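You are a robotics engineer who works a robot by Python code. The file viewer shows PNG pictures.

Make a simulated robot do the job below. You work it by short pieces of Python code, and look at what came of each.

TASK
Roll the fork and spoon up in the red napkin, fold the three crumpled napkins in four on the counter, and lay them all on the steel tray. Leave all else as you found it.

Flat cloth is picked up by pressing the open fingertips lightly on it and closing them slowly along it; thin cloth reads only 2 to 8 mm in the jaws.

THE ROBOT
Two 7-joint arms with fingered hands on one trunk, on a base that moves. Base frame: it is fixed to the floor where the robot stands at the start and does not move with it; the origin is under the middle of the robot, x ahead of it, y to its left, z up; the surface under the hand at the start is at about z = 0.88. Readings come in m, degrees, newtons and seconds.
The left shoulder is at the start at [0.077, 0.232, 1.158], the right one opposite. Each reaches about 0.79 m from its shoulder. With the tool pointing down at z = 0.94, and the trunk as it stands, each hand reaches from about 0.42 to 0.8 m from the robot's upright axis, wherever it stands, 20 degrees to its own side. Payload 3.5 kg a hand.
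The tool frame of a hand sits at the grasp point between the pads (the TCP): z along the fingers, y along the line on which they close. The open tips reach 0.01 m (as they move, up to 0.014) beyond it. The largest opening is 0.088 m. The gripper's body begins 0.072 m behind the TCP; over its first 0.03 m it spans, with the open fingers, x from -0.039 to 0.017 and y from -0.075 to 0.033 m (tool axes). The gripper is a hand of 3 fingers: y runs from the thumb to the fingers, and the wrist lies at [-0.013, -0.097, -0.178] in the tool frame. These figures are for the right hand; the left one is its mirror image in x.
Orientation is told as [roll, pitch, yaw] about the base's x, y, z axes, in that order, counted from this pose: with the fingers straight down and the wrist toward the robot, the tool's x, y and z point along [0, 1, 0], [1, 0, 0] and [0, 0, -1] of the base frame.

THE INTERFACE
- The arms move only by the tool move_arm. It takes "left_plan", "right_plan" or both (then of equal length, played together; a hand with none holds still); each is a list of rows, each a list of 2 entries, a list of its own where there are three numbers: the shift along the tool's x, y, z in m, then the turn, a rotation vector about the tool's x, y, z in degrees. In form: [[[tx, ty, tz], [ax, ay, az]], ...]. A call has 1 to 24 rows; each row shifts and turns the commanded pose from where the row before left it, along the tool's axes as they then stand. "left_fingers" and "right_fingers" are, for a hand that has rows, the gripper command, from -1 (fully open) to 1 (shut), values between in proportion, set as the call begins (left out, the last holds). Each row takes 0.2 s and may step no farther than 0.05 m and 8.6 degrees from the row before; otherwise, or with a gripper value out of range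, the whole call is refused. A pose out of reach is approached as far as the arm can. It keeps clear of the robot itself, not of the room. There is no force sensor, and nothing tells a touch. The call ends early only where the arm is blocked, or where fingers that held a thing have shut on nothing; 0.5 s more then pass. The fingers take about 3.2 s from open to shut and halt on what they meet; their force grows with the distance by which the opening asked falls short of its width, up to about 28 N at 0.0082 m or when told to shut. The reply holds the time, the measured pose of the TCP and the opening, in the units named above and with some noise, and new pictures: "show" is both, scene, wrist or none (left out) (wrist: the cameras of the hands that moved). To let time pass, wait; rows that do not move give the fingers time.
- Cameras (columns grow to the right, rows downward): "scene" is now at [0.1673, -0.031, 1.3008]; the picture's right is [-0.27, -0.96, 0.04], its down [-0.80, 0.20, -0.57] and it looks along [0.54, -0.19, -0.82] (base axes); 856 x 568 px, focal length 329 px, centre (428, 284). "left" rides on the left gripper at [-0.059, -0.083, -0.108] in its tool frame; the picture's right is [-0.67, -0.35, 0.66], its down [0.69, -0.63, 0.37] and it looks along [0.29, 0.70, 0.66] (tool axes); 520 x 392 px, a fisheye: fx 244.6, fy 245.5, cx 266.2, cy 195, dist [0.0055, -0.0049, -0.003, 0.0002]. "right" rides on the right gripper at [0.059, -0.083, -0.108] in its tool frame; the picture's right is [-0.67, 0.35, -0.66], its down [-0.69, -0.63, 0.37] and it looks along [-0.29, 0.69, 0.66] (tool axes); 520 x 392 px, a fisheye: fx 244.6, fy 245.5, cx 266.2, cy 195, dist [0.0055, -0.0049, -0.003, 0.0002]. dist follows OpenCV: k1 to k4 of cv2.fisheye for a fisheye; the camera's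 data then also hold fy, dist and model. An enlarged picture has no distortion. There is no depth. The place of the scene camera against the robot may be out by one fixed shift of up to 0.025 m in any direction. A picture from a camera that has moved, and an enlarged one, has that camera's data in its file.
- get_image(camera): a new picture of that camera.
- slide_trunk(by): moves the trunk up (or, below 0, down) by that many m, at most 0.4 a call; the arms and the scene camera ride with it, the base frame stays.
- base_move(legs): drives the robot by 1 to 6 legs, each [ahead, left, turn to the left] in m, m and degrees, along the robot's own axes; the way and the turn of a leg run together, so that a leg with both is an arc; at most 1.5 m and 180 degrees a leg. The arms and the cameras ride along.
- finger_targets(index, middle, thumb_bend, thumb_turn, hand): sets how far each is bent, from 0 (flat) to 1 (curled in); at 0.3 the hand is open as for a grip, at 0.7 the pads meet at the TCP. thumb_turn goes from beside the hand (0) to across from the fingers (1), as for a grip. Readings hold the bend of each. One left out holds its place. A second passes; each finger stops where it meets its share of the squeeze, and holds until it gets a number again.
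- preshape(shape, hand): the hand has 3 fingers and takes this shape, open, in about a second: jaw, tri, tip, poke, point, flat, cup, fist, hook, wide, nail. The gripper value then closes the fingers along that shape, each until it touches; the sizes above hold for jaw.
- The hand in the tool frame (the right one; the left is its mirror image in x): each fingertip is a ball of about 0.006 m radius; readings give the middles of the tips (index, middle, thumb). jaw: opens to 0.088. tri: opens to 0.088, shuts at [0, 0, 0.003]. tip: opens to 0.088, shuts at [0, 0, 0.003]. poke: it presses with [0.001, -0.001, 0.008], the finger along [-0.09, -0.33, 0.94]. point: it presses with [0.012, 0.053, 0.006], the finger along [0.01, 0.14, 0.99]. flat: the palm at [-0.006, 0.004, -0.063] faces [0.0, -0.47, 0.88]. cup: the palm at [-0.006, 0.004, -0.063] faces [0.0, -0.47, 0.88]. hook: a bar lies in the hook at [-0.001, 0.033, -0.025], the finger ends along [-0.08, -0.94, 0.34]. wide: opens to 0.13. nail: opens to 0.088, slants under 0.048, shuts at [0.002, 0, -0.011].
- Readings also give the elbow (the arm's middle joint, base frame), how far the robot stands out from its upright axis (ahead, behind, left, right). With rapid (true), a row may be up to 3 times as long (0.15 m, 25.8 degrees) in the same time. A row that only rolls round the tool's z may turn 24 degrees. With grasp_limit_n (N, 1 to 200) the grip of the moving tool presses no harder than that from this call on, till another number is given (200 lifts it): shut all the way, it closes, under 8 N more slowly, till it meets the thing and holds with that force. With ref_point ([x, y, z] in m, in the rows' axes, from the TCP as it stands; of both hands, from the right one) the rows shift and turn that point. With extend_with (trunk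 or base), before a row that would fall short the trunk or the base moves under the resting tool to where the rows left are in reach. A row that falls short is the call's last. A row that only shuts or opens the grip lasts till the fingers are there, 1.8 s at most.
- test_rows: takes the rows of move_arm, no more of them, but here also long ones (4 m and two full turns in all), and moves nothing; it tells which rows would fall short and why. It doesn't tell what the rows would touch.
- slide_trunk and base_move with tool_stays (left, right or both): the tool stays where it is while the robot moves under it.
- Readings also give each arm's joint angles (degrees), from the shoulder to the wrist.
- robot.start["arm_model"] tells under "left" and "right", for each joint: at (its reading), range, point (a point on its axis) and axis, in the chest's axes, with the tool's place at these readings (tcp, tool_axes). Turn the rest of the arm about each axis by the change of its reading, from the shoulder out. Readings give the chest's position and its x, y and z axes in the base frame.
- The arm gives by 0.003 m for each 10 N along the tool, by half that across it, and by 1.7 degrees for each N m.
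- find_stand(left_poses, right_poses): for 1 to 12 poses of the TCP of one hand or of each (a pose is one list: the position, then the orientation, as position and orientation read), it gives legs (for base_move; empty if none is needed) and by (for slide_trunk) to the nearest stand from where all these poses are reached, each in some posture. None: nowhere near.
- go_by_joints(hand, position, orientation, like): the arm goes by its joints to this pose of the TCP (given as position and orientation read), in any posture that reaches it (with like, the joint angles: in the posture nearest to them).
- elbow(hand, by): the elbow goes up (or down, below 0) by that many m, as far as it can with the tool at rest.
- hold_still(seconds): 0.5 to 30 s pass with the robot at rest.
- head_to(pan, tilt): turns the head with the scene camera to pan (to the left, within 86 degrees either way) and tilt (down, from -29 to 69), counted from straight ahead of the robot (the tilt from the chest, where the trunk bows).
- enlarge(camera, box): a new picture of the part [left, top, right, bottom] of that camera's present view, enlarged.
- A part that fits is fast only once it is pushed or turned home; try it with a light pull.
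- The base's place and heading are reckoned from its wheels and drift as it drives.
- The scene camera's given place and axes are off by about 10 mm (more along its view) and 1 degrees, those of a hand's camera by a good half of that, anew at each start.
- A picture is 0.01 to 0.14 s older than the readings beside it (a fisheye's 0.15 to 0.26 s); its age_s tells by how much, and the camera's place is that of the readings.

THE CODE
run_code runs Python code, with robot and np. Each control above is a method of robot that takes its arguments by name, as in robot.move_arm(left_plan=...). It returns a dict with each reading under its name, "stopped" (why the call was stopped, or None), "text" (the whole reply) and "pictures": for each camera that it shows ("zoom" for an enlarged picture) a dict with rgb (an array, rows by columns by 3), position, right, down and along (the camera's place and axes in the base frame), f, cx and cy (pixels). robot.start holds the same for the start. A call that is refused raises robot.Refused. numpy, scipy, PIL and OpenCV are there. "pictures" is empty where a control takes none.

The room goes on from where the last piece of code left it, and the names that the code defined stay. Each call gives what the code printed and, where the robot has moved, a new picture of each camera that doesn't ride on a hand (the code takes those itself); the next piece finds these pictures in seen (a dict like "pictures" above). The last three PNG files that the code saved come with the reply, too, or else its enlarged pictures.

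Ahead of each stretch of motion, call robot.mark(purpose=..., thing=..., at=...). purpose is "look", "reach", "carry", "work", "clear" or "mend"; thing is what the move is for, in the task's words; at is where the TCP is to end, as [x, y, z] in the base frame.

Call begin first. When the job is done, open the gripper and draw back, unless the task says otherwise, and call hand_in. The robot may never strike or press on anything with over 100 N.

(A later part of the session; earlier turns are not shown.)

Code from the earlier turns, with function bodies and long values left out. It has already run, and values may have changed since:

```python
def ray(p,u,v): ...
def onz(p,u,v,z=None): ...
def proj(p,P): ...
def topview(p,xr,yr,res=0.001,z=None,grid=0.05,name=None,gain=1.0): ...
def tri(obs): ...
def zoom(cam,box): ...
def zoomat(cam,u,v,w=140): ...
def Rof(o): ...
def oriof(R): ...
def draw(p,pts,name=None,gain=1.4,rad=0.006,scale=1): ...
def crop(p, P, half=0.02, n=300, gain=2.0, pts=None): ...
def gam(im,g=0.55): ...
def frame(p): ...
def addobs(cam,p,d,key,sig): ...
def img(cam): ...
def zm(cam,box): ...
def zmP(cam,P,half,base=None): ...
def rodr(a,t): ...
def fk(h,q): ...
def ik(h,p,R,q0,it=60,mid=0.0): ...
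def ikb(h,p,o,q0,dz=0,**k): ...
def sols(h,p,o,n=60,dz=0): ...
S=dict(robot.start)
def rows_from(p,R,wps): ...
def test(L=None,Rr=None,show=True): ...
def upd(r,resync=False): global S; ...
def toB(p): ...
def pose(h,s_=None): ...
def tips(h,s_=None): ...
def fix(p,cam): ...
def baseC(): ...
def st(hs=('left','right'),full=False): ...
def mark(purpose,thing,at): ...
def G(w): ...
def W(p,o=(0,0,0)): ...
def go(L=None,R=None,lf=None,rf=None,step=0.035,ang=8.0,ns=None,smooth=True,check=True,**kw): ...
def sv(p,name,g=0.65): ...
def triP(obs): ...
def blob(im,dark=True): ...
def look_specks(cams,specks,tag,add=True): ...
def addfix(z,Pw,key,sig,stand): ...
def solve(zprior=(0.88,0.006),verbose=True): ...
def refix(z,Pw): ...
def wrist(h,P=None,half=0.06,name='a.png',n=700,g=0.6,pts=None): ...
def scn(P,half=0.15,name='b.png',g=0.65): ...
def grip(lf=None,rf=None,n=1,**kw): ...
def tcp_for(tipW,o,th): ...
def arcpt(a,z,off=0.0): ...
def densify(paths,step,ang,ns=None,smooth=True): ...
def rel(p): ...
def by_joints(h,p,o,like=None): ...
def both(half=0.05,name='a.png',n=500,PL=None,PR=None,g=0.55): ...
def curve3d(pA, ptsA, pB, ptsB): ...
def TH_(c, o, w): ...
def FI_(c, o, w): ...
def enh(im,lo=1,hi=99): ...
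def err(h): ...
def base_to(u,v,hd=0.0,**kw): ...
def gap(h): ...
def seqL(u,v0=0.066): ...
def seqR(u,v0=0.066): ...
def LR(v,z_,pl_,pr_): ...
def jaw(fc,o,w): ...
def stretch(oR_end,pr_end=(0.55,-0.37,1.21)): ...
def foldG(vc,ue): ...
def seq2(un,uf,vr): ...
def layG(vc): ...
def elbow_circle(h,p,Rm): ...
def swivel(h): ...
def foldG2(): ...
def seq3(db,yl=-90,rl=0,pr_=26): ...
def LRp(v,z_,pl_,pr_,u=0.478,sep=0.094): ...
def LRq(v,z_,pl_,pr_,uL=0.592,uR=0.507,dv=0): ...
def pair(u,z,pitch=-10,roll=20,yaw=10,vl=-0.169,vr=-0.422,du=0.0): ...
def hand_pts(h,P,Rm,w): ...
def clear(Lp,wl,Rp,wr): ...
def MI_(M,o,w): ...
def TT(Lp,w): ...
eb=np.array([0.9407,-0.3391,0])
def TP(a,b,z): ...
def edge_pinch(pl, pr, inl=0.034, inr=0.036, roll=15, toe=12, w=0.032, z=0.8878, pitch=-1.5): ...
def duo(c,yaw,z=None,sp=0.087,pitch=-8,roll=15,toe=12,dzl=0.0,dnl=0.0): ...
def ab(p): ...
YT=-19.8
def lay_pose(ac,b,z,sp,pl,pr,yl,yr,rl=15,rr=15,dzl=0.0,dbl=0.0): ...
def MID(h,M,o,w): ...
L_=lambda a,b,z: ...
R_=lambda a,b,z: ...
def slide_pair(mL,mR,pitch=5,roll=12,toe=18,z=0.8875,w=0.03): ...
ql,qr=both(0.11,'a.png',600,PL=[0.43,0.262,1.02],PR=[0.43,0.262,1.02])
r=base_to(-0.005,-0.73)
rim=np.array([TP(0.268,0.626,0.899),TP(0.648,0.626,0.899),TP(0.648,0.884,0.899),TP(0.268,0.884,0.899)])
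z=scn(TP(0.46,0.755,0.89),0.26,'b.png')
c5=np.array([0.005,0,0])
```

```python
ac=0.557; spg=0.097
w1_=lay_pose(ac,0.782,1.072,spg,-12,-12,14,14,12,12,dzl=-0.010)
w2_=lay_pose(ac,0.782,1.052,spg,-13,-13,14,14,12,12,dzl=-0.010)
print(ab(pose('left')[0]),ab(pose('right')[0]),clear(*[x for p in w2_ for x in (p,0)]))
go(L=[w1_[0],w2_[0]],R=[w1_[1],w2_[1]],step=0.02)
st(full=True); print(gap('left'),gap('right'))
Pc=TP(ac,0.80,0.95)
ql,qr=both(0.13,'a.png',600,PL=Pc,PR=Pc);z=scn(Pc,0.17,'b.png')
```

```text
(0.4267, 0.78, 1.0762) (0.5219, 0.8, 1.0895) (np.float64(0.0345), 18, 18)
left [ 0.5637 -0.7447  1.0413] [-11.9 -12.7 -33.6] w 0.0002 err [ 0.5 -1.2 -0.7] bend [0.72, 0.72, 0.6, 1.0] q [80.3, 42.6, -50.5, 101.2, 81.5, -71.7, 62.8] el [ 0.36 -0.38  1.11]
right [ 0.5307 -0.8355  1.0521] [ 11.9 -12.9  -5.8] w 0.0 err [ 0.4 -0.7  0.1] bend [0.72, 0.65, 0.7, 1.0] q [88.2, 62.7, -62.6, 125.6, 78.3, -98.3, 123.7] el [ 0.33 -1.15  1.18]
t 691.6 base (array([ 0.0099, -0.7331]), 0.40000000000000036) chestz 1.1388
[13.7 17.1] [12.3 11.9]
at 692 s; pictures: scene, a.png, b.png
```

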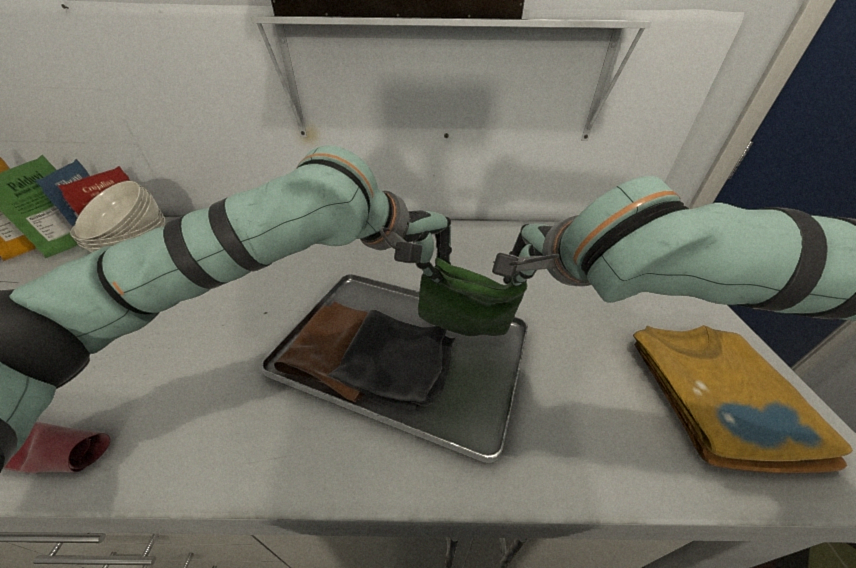

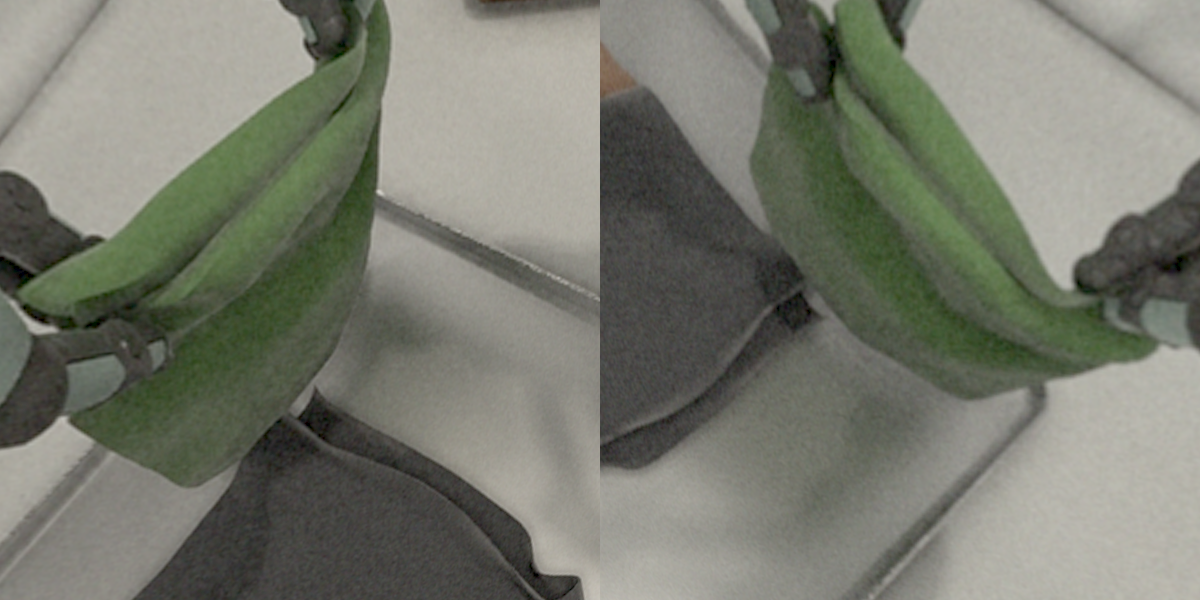

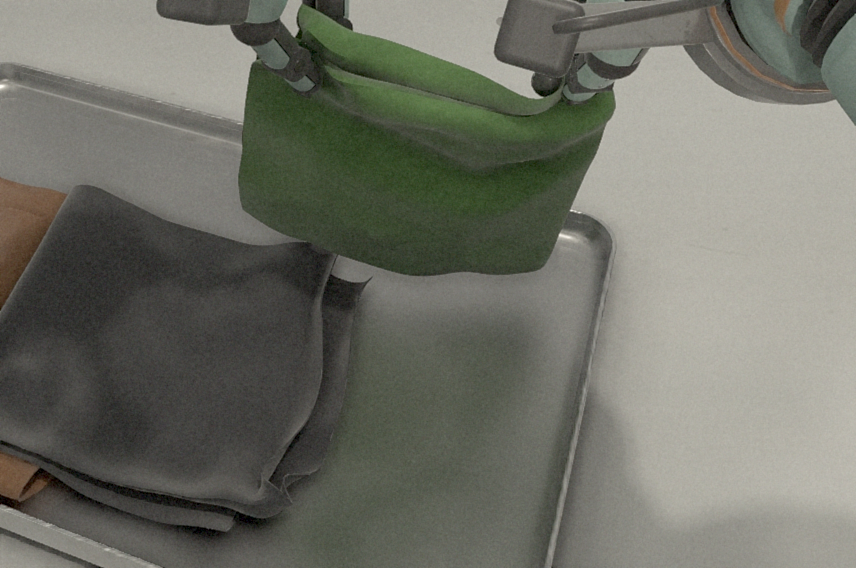

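```python
def T_(*o):
    X,r=tri(list(o)); return np.round(ab(X),3),r
print('BR',T_((z,545,268),(qr,368,400)),T_((z,545,268),(ql,368,265)))
print('BL',T_((z,243,207),(ql,188,487)),T_((z,243,207),(qr,152,165)),T_((ql,188,487),(qr,152,165)))
print('TL',T_((z,255,62),(ql,70,420)),T_((z,255,62),(qr,172,68)))
print('TR',T_((z,613,90),(qr,558,345)))
c=curve3d(z,[(280,230),(340,256),(420,274),(480,273)],qr,[(152,165),(175,235),(215,290),(260,340),(330,380),(368,400)])
print([np.round(ab(x[:3]),3) for x in c],c[:,3])
c=curve3d(z,[(280,230),(340,256),(420,274),(480,273)],ql,[(188,487),(240,460),(290,410),(335,345),(368,265)])
print([np.round(ab(x[:3]),3) for x in c],c[:,3])
```

```text
BR (array([0.611, 0.813, 0.921]), array([0.0017, 0.0017])) (array([0.608, 0.82 , 0.906]), array([0.008, 0.008]))
BL (array([0.464, 0.799, 0.922]), array([0.0008, 0.0008])) (array([0.468, 0.788, 0.94 ]), array([0.0049, 0.0049])) (array([0.472, 0.782, 0.954]), array([0.0016, 0.0016]))
TL (array([0.492, 0.745, 1.061]), array([0.0001, 0.0001])) (array([0.484, 0.771, 1.031]), array([0.0071, 0.0071]))
TR (array([0.621, 0.774, 1.06 ]), array([0.0024, 0.0024]))
[array([0.489, 0.788, 0.926]), array([0.52 , 0.788, 0.92 ]), array([0.559, 0.789, 0.921]), array([0.584, 0.802, 0.919])] [0.     0.0002 0.     0.0002]
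[array([0.491, 0.781, 0.933]), array([0.521, 0.783, 0.925]), array([0.558, 0.79 , 0.92 ]), array([0.585, 0.798, 0.923])] [0.0002 0.0002 0.0002 0.0002]
at 692 s; pictures: none, as the robot has not moved
```

```python
ac=0.560
path=[(0.780,1.022,-15,-0.008,0.0),(0.752,0.994,-18,-0.006,0.002),(0.705,0.951,-20,-0.002,0.006),(0.674,0.920,-18,0.003,0.010),(0.660,0.904,-16,0.005,0.012)]
Ps=[lay_pose(ac,b,zz,spg,p-2,p,14,14,12,12,dzl=dz,dbl=db) for b,zz,p,dz,db in path]
print([clear(l,0,r,0)[0] for l,r in Ps])
go(L=[p[0] for p in Ps],R=[p[1] for p in Ps],step=0.02)
st(full=True); print(gap('left'),gap('right'))
Pc=TP(ac,0.70,0.895)
ql,qr=both(0.07,'a.png',600);z=scn(TP(0.53,0.75,0.89),0.17,'b.png')
```

```text
[np.float64(0.0374), np.float64(0.0394), np.float64(0.0406), np.float64(0.0391), np.float64(0.0377)]
left [ 0.4589 -0.7103  0.9086] [-12.1 -17.9 -33.8] w 0.0002 err [ 0.2 -1.2 -0.4] bend [0.72, 0.73, 0.6, 1.0] q [51.0, 47.6, -51.8, 126.6, 48.8, -65.1, 71.6] el [ 0.28 -0.32  1.  ]
right [ 0.4146 -0.7968  0.9047] [ 11.8 -16.2  -5.8] w 0.0 err [ 0.1 -0.5  0.7] bend [0.72, 0.65, 0.7, 1.0] q [65.2, 45.6, -75.5, 141.7, 55.0, -127.7, 152.7] el [ 0.33 -1.11  1.03]
t 694.6 base (array([ 0.0099, -0.733 ]), 0.40000000000000036) chestz 1.1394
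[13.7 17.1] [12.3 11.9]
at 695 s; pictures: scene, a.png, b.png
```

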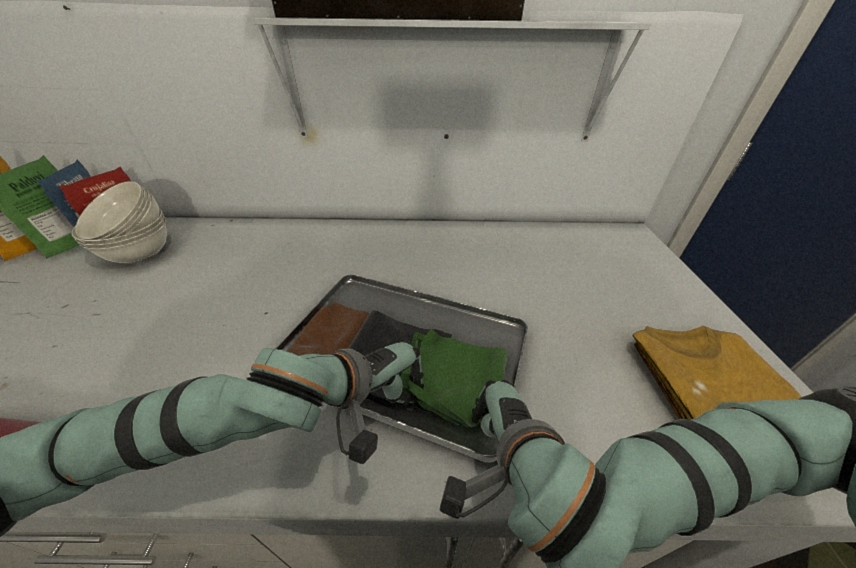

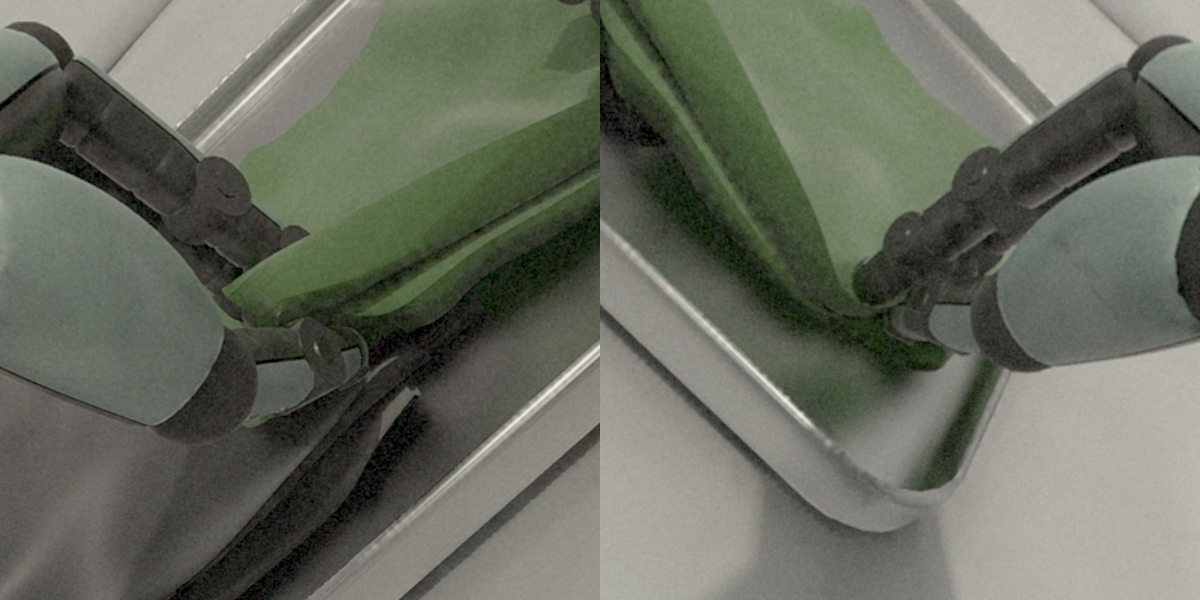

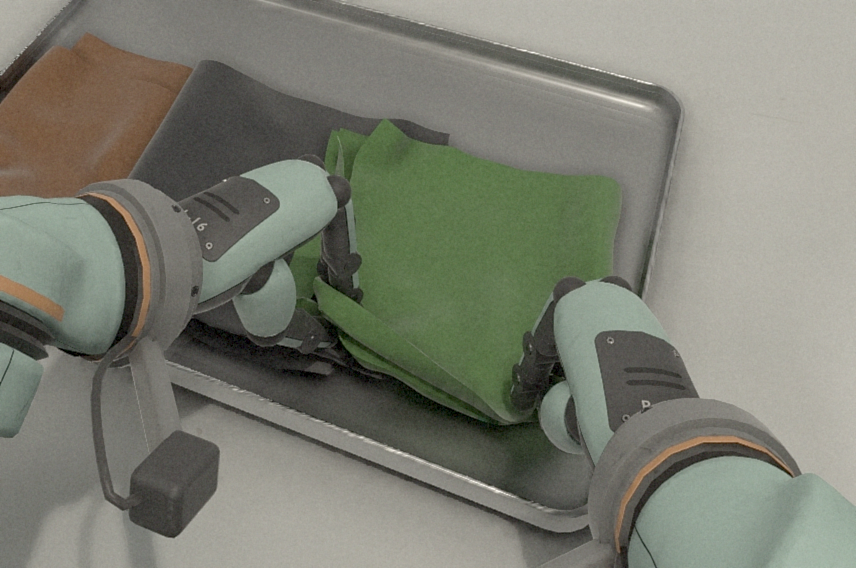

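```python
tl,tr=tips('left'),tips('right')
print([np.round(ab(t),4) for t in tl],[np.round(ab(t),4) for t in tr])
fl=tl[:2].mean(0); fr=tr[:2].mean(0)
oL=[-12,0,YT-14]; oR=[12,0,YT+14]
L1=FI_(fl+[0,0,0.001],oL,0.032); R1=FI_(fr+np.array([0,0,0.002])+0.003*eb,oR,0.020)
for P,w in ((L1,0.032),(R1,0.02)): print(np.round(ab(P[0]+P[1]@np.array([0,-w/2-0.0062,0.0025])),4))
print(clear(L1,0.032,R1,0.02),test([L1],[R1]))
```

```text
[array([0.5176, 0.6676, 0.9071]), array([0.5041, 0.6735, 0.9037]), array([0.5099, 0.6575, 0.9018])] [array([0.6027, 0.6578, 0.9039]), array([0.6126, 0.6744, 0.9033]), array([0.6138, 0.6626, 0.9021])]
[0.5    0.6275 0.9069]
[0.6156 0.6377 0.9061]
ok
(np.float64(0.0315), 18, 18) True
at 695 s; pictures: scene
```

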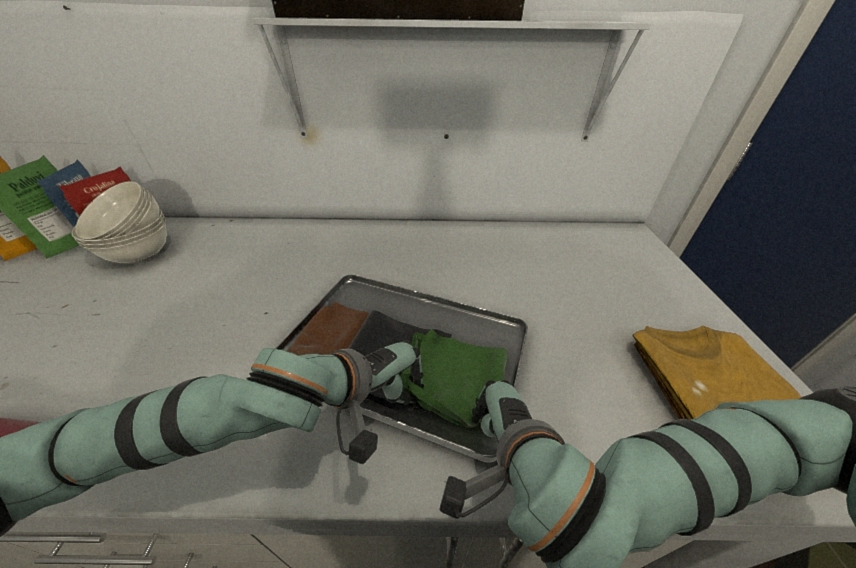

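```python
oL=[-12,5,YT-14]; oR=[12,3,YT+14]
L1=FI_(fl+[0,0,0.001],oL,0.032); R1=FI_(fr+np.array([0,0,0.002])+0.003*eb,oR,0.020)
mark('clear','green napkin',R1[0]+[0,0,0.08])
go(L=[L1],R=[R1],lf=G(0.032),rf=G(0.020),ns=[6],smooth=False)
st(); print([np.round(ab(t),4) for t in tips('left')],[np.round(ab(t),4) for t in tips('right')])
ql,qr=both(0.06,'a.png',600);z=scn(TP(0.55,0.70,0.89),0.12,'b.png')
```

```text
left [ 0.4402 -0.6966  0.9109] [-11.9   5.  -33.5] w 0.0298 err [ 0.4 -1.3 -0.3] bend [0.55, 0.56, 0.57, 1.0]
right [ 0.4075 -0.7982  0.9093] [12.3  3.  -5.9] w 0.0192 err [ 0.  -0.7 -0.1] bend [0.6, 0.61, 0.62, 1.0]
t 696.3 base (array([ 0.0099, -0.733 ]), 0.40000000000000036) chestz 1.1393
[array([0.5165, 0.6696, 0.907 ]), array([0.5028, 0.6727, 0.9042]), array([0.5017, 0.6292, 0.9098])] [array([0.6037, 0.6673, 0.9065]), array([0.6171, 0.6712, 0.9031]), array([0.6163, 0.6371, 0.908 ])]
at 696 s; pictures: scene, a.png, b.png
```

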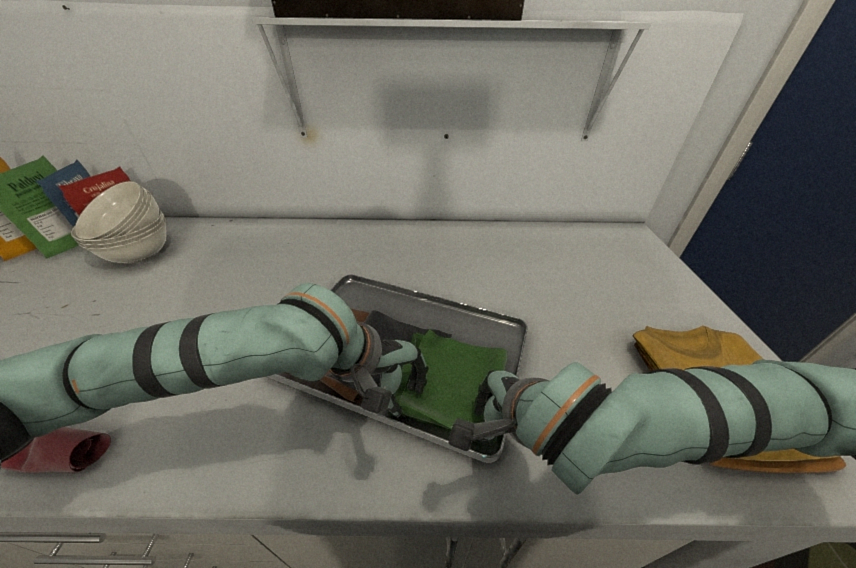

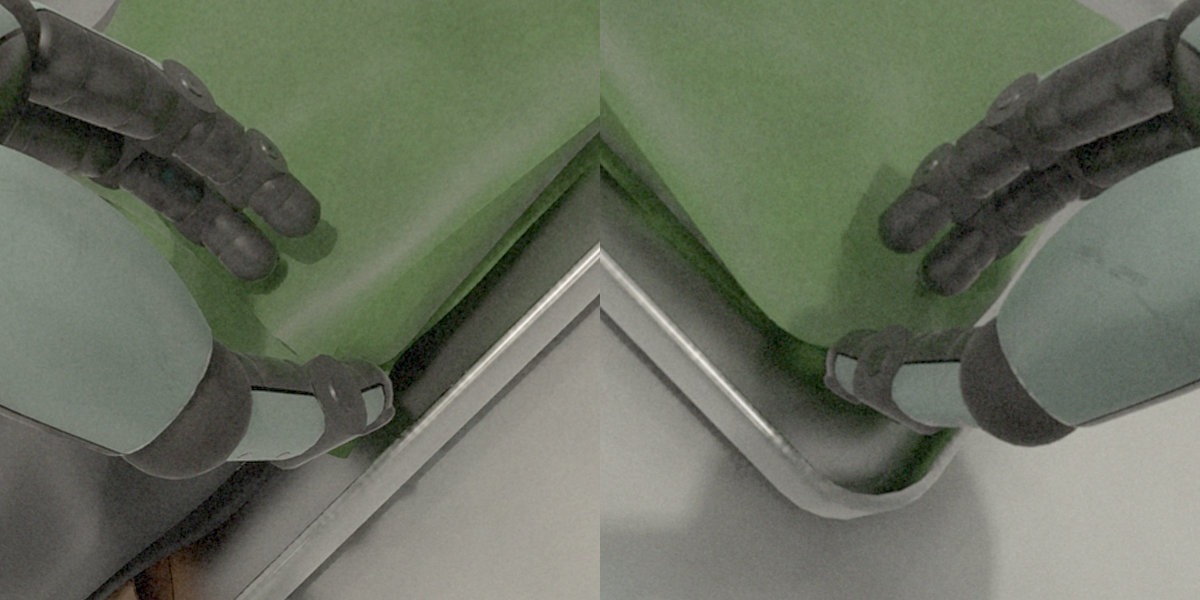

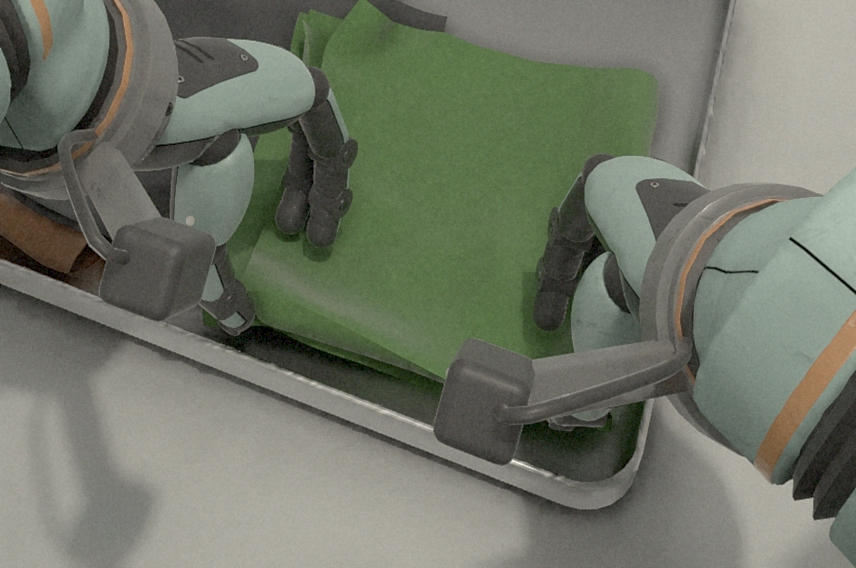

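```python
La=(L1[0]+np.array([0,0,0.03])-0.003*eb,L1[1]); Ra=(R1[0]+np.array([0,0,0.03])-0.003*eb,R1[1])
Lb=W([0.485,-0.678,1.01],[-13,-4,-6]); Rb=W([0.485,-0.795,1.01],[13,-4,6])
print(clear(Lb,0.07,Rb,0.07))
go(L=[La],R=[Ra],ns=[2])
go(L=[Lb],R=[Rb],lf=G(0.072),rf=G(0.072),step=0.025)
st(full=True)
z=scn(TP(0.46,0.75,0.89),0.24,'b.png');ql,qr=both(0.16,'a.png',600,PL=TP(0.5,0.74,0.89),PR=TP(0.5,0.74,0.89))
```

```text
(np.float64(0.0203), 18, 18)
left [ 0.4855 -0.6793  1.0099] [-13.   -3.8  -6.1] w 0.075 err [ 0.5 -1.3 -0.1] bend [0.37, 0.37, 0.35, 0.98] q [80.2, 53.0, -56.7, 125.4, 82.2, -98.1, 115.2] el [ 0.34 -0.34  1.13]
right [ 0.4851 -0.7953  1.0104] [12.9 -3.8  5.9] w 0.0744 err [ 0.1 -0.3  0.4] bend [0.37, 0.38, 0.36, 0.98] q [75.4, 54.3, -51.4, 127.1, 83.2, -101.0, 113.8] el [ 0.33 -1.13  1.11]
t 698.7 base (array([ 0.0099, -0.733 ]), 0.40000000000000036) chestz 1.1393
at 699 s; pictures: scene, b.png, a.png
```

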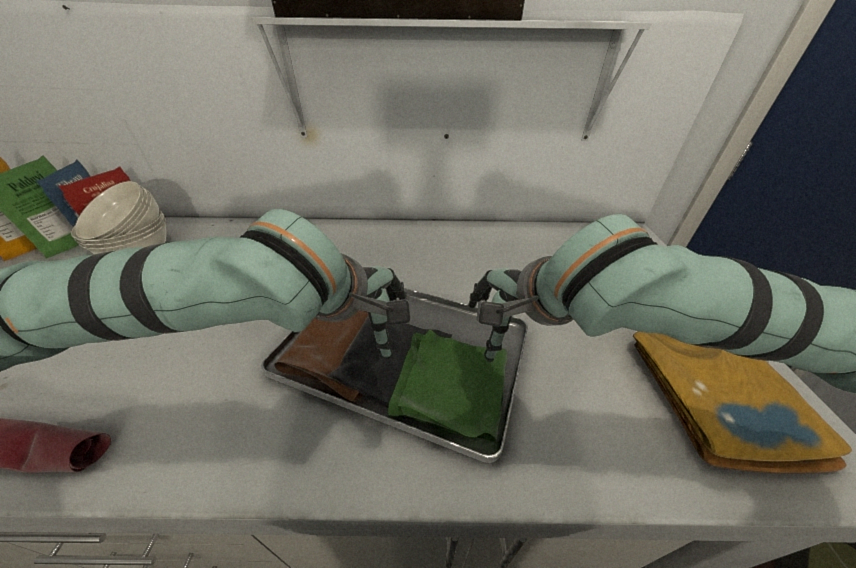

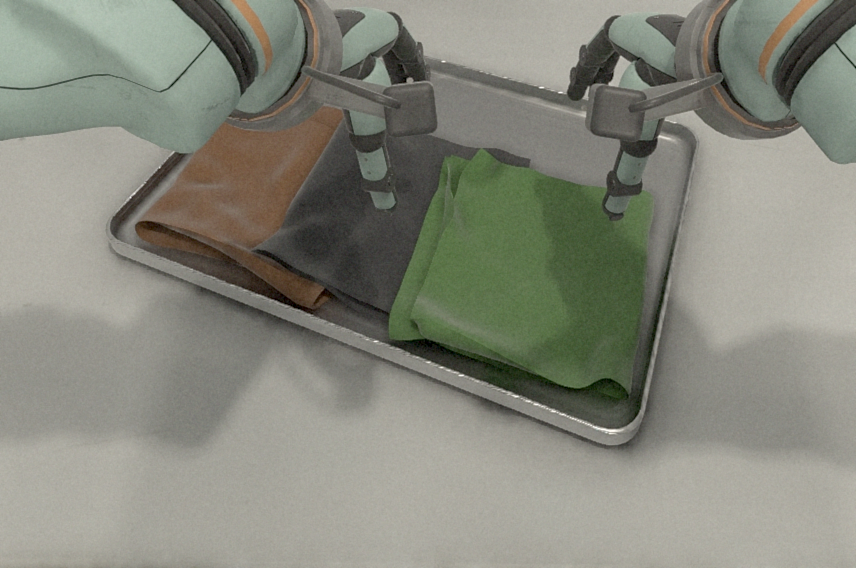

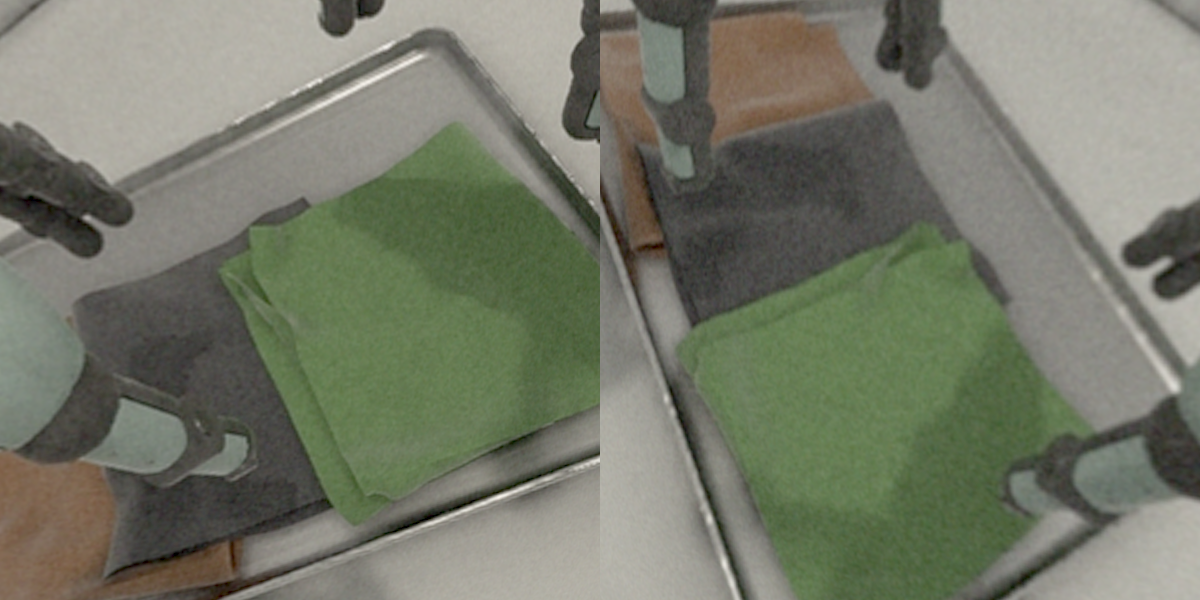

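```python
mark('reach','red napkin roll',[0.378,-0.232,0.8935])
r=base_to(-0.10,-0.17); print(r.get('stopped'))
st(full=True)
Pc=np.array([0.378,-0.168,0.895])
z=scn(Pc,0.18,'b.png');ql,qr=both(0.16,'a.png',650,PL=Pc,PR=Pc)
```

```text
None
left [ 0.3799 -0.1215  1.0099] [-12.8  -3.8  -6.4] w 0.075 err [0. 0. 0.] bend [0.37, 0.37, 0.35, 0.98] q [80.2, 52.9, -56.7, 125.4, 82.2, -98.1, 115.1] el [0.24 0.23 1.13]
right [ 0.3794 -0.2374  1.0104] [13.1 -3.8  5.7] w 0.0744 err [0. 0. 0.] bend [0.37, 0.38, 0.36, 0.98] q [75.4, 54.3, -51.4, 127.1, 83.3, -101.1, 113.8] el [ 0.23 -0.57  1.11]
t 702.1 base (array([-0.0956, -0.1675]), 0.3000000000000007) chestz 1.1393
at 702 s; pictures: scene, b.png, a.png
```

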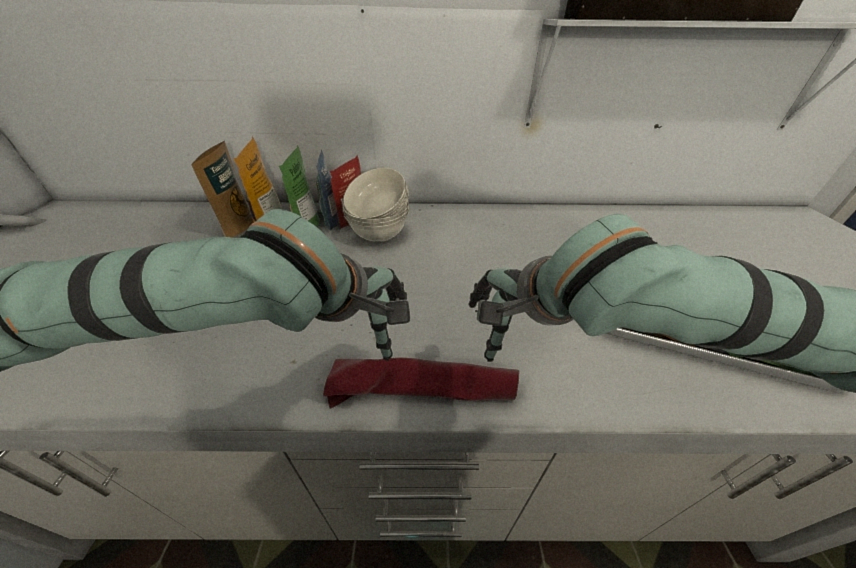

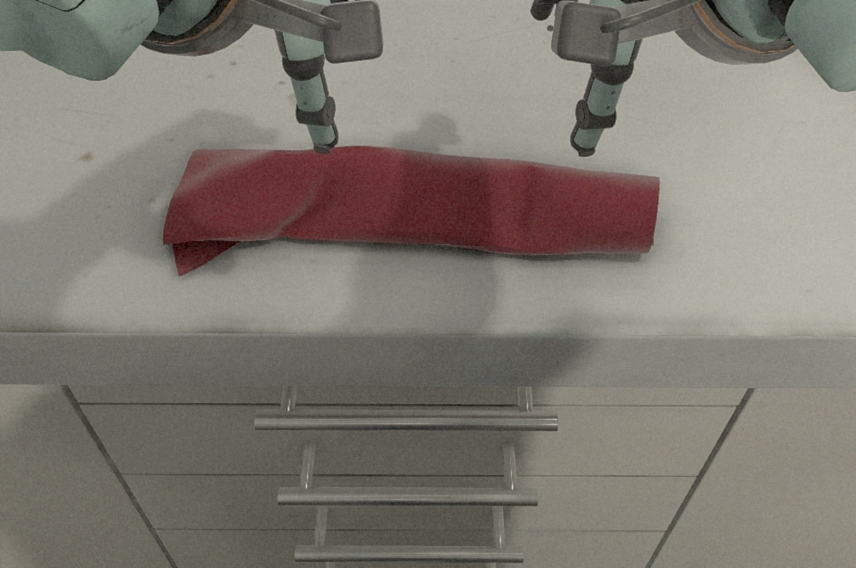

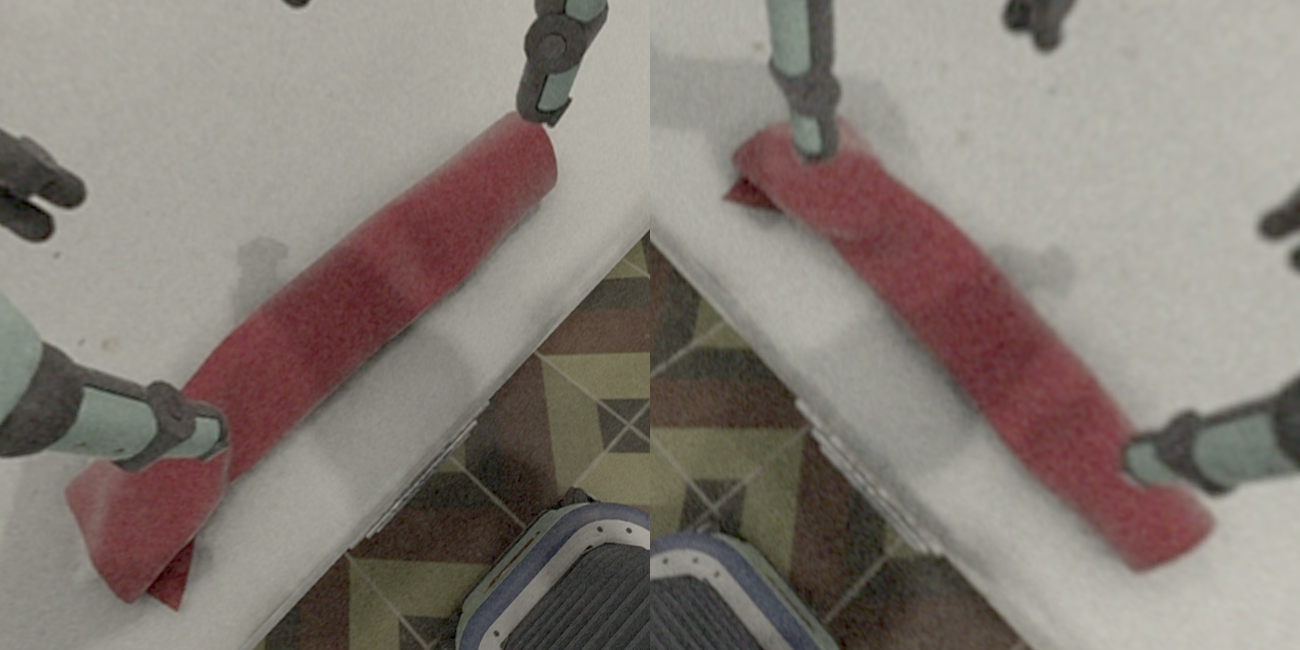

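```python
print('tail',tri([(z,180,276),(ql,178,610)]),tri([(z,180,276),(qr,72,199)]))
for x,yf,yn in [(180,152,243),(300,150,239),(360,146,241),(450,156,246),(520,161,254),(600,171,255),(650,177,252)]:
    print(x,'far',onz(z,x,yf,0.899)-c5,'near',onz(z,x,yn,0.888)-c5)
print('edge',onz(z,430,333,0.881))
def cyl(p,pts,zz): return [np.round(onz(p,*x,zz),3) for x in pts]
print(cyl(ql,[(235,335),(300,272),(385,207),(505,115)],0.898),cyl(ql,[(235,478),(330,390),(460,282),(550,190)],0.888))
print(cyl(qr,[(240,175),(315,228),(420,350),(475,430)],0.898),cyl(qr,[(180,240),(270,345),(370,460),(480,565)],0.888))
z2=scn([0.378,-0.24,0.895],0.09,'b.png'); z3=scn([0.378,-0.09,0.895],0.09,'c.png')
```

```text
tail (array([ 0.3325, -0.0304,  0.8902]), array([0.0017, 0.0017])) (array([ 0.3332, -0.0292,  0.8884]), array([0.0015, 0.0015]))
180 far [ 0.4066 -0.0116  0.899 ] near [ 0.3504 -0.0231  0.888 ]
300 far [ 0.4095 -0.0862  0.899 ] near [ 0.3542 -0.0924  0.888 ]
360 far [ 0.4133 -0.1236  0.899 ] near [ 0.3535 -0.1276  0.888 ]
450 far [ 0.4066 -0.1802  0.899 ] near [ 0.3512 -0.1801  0.888 ]
520 far [ 0.4037 -0.2237  0.899 ] near [ 0.3468 -0.2204  0.888 ]
600 far [ 0.3971 -0.2724  0.899 ] near [ 0.3469 -0.2666  0.888 ]
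650 far [ 0.3933 -0.3023  0.899 ] near [ 0.3493 -0.2959  0.888 ]
edge [ 0.308 -0.169  0.881]
[array([ 0.407, -0.133,  0.898]), array([ 0.407, -0.179,  0.898]), array([ 0.401, -0.233,  0.898]), array([ 0.391, -0.313,  0.898])] [array([ 0.357, -0.086,  0.888]), array([ 0.355, -0.147,  0.888]), array([ 0.347, -0.23 ,  0.888]), array([ 0.348, -0.298,  0.888])]
[array([ 0.404, -0.077,  0.898]), array([ 0.412, -0.126,  0.898]), array([ 0.403, -0.209,  0.898]), array([ 0.392, -0.254,  0.898])] [array([ 0.358, -0.083,  0.888]), array([ 0.353, -0.156,  0.888]), array([ 0.348, -0.228,  0.888]), array([ 0.351, -0.294,  0.888])]
at 702 s; pictures: b.png, c.png
```

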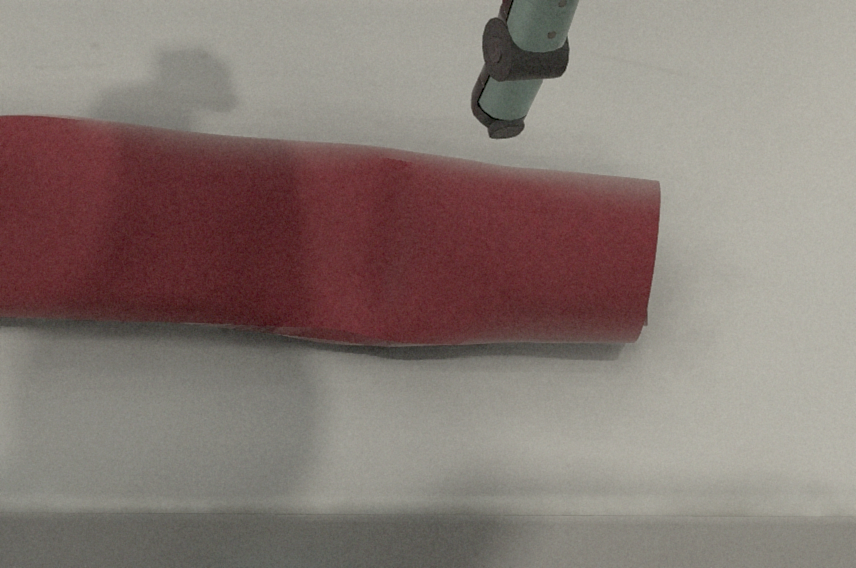

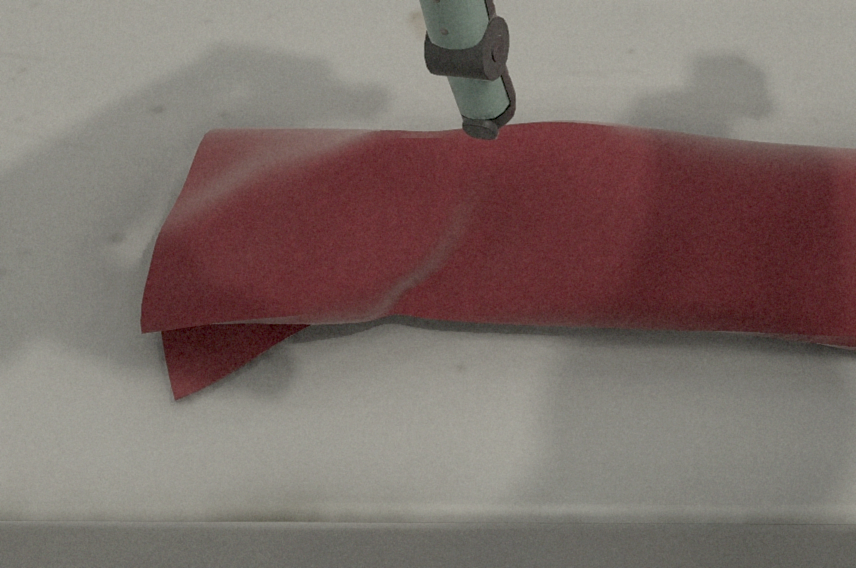

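```python
gL=W([0.382,-0.116,0.8935],[-13,0,-9]); gR=W([0.3748,-0.233,0.8935],[13,0,1])
print(clear(gL,0.074,gR,0.074))
aL=W(gL[0]+[0,0,0.04],[-13,0,-9]); aR=W(gR[0]+[0,0,0.04],[13,0,1])
go(L=[aL,gL],R=[aR,gR],step=0.022)
st(full=True); print(tips('left'),tips('right'))
ql,qr=both(0.07,'a.png',600);z=scn([0.378,-0.168,0.895],0.18,'b.png')
```

```text
(np.float64(0.0154), 18, 18)
left [ 0.3818 -0.1141  0.8934] [-12.9  -0.   -9. ] w 0.075 err [-0.2  1.9 -0.1] bend [0.37, 0.37, 0.35, 0.98] q [65.6, 49.1, -61.3, 120.1, 65.3, -86.3, 104.7] el [0.22 0.23 1.05]
right [ 0.3746 -0.2314  0.8936] [12.7  0.   1.2] w 0.0744 err [-0.2  1.6  0.1] bend [0.37, 0.38, 0.36, 0.98] q [63.5, 48.1, -59.8, 123.2, 65.4, -96.7, 116.5] el [ 0.22 -0.56  1.04]
t 703.8 base (array([-0.0956, -0.1675]), 0.3000000000000007) chestz 1.1394
[[ 0.4223 -0.1263  0.8899]
 [ 0.4247 -0.1121  0.8878]
 [ 0.3388 -0.108   0.8907]] [[ 0.4169 -0.2247  0.8906]
 [ 0.4161 -0.2386  0.8892]
 [ 0.3316 -0.231   0.8907]]
at 704 s; pictures: scene, a.png, b.png
```

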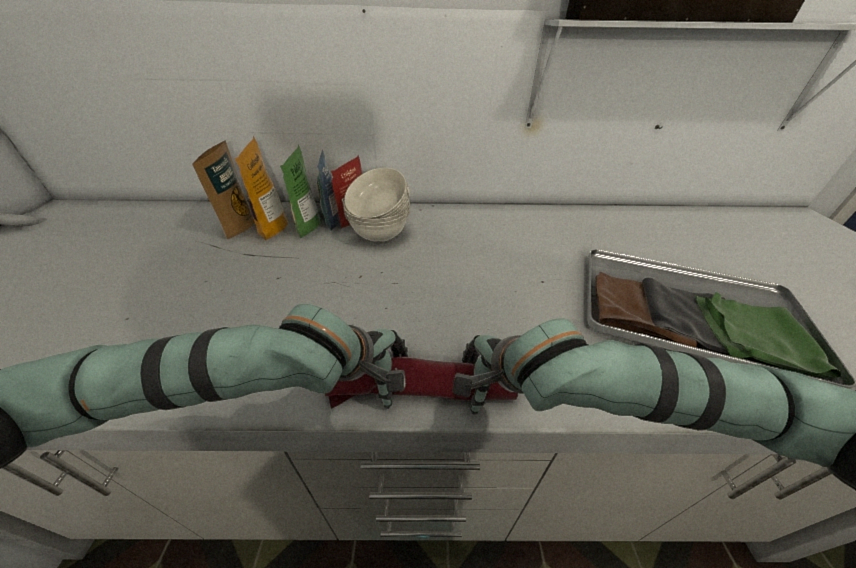

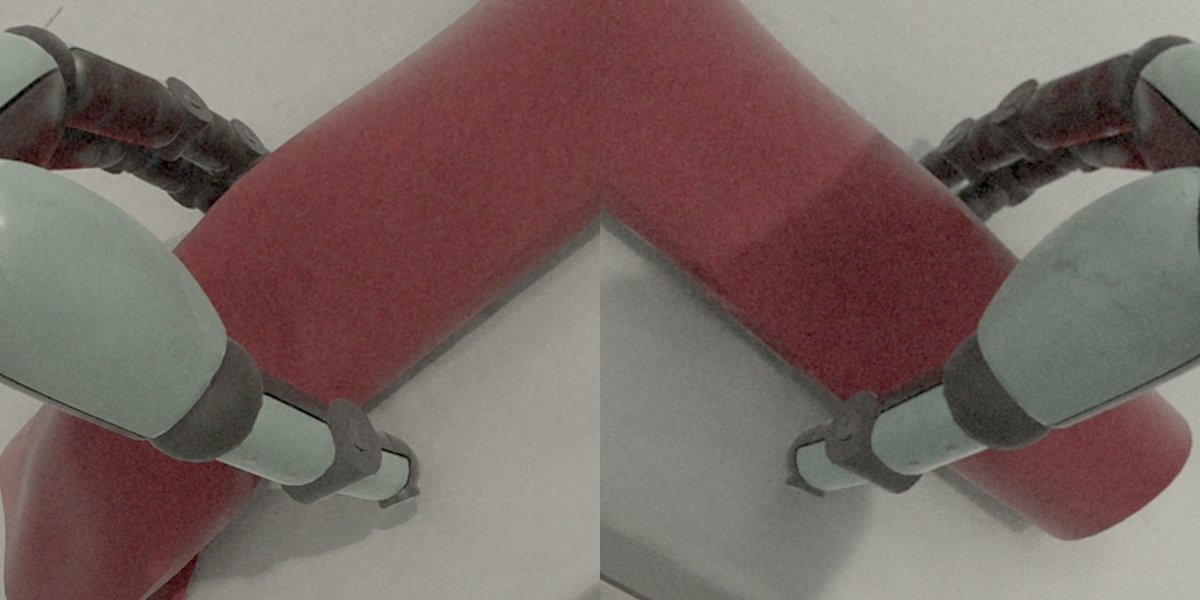

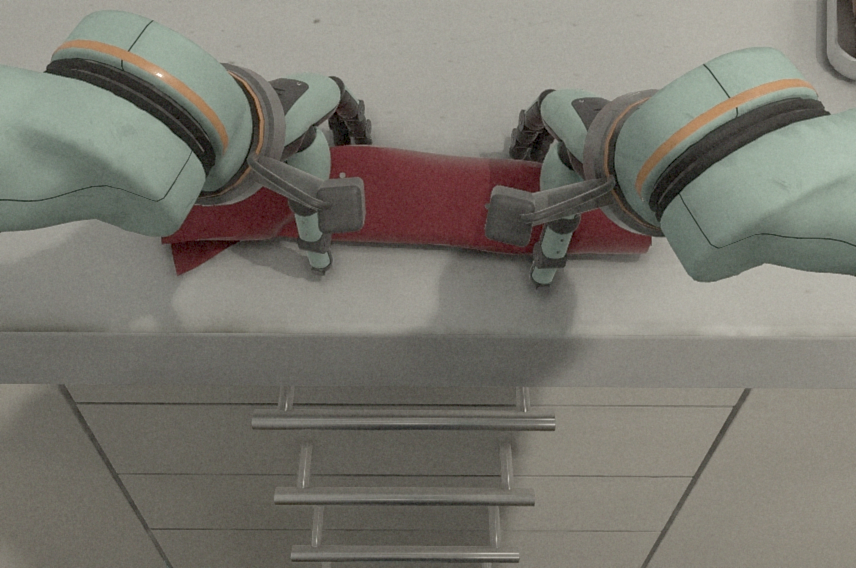

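```python
r=grip(lf=1,rf=1,grasp_limit_n=8); print(r.get('stopped'),S['left_grip_width'],S['right_grip_width'])
r=grip(lf=1,rf=1); print(r.get('stopped'))
st(); print(tips('left'),tips('right'),gap('left'),gap('right'))
ql,qr=both(0.07,'a.png',600);z=scn([0.378,-0.168,0.895],0.18,'b.png')
```

```text
None 0.0 0.0032
None
left [ 0.3816 -0.1141  0.8936] [-12.9  -0.   -9. ] w 0.0 err [-0.4  1.9  0.1] bend [0.71, 0.72, 0.66, 1.0]
right [ 0.3748 -0.2316  0.8937] [12.7  0.   1. ] w 0.0024 err [-0.   1.4  0.2] bend [0.69, 0.72, 0.6, 1.0]
t 707.9 base (array([-0.0956, -0.1674]), 0.3000000000000007) chestz 1.1393
[[ 0.38   -0.1187  0.8911]
 [ 0.3807 -0.1053  0.8879]
 [ 0.3692 -0.1129  0.8908]] [[ 0.378  -0.2256  0.891 ]
 [ 0.3717 -0.2396  0.8891]
 [ 0.3592 -0.2292  0.8915]] [12.3 14.1] [19.2 16.4]
at 708 s; pictures: scene, a.png, b.png
```

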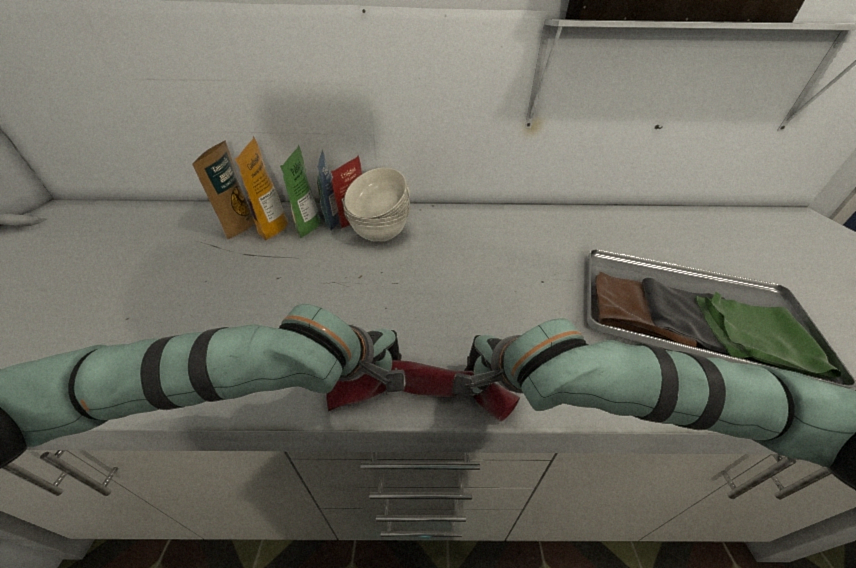

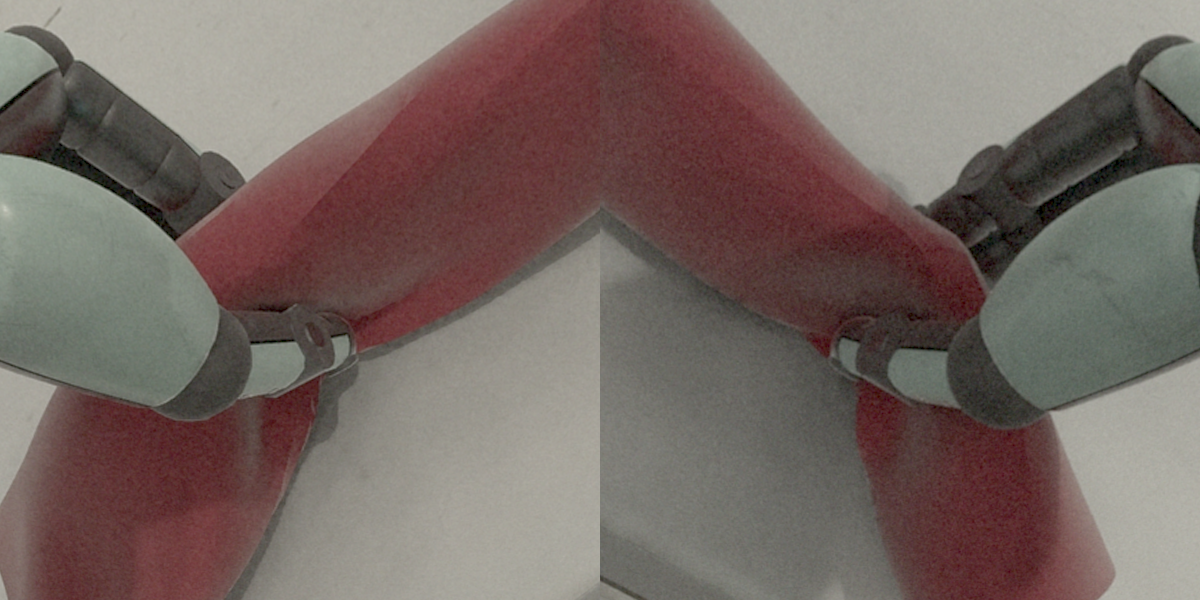

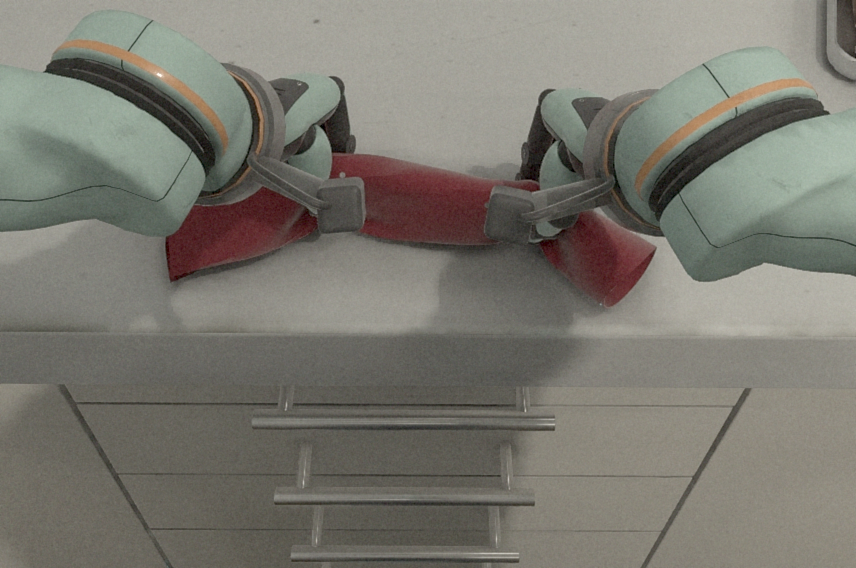

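```python
mark('carry','red napkin roll',TP(0.52,0.836,0.905))
aL=W(gL[0]+[0,0,0.04],[-13,0,-9]); aR=W(gR[0]+[0,0,0.04],[13,0,1])
go(L=[aL],R=[aR],ns=[5])
st(); print(gap('left'),gap('right'))
ql,qr=both(0.12,'a.png',650);z=scn([0.378,-0.168,0.92],0.18,'b.png')
```

```text
left [ 0.3814 -0.1139  0.9335] [-12.9  -0.   -9. ] w 0.0 err [-0.6  2.1  0. ] bend [0.71, 0.72, 0.66, 1.0]
right [ 0.3747 -0.2312  0.9338] [12.7  0.   1. ] w 0.0024 err [-0.1  1.8  0.3] bend [0.69, 0.72, 0.61, 0.99]
t 709.4 base (array([-0.0956, -0.1674]), 0.3000000000000007) chestz 1.1393
[12.3 14.1] [19.5 16.7]
at 710 s; pictures: scene, a.png, b.png
```

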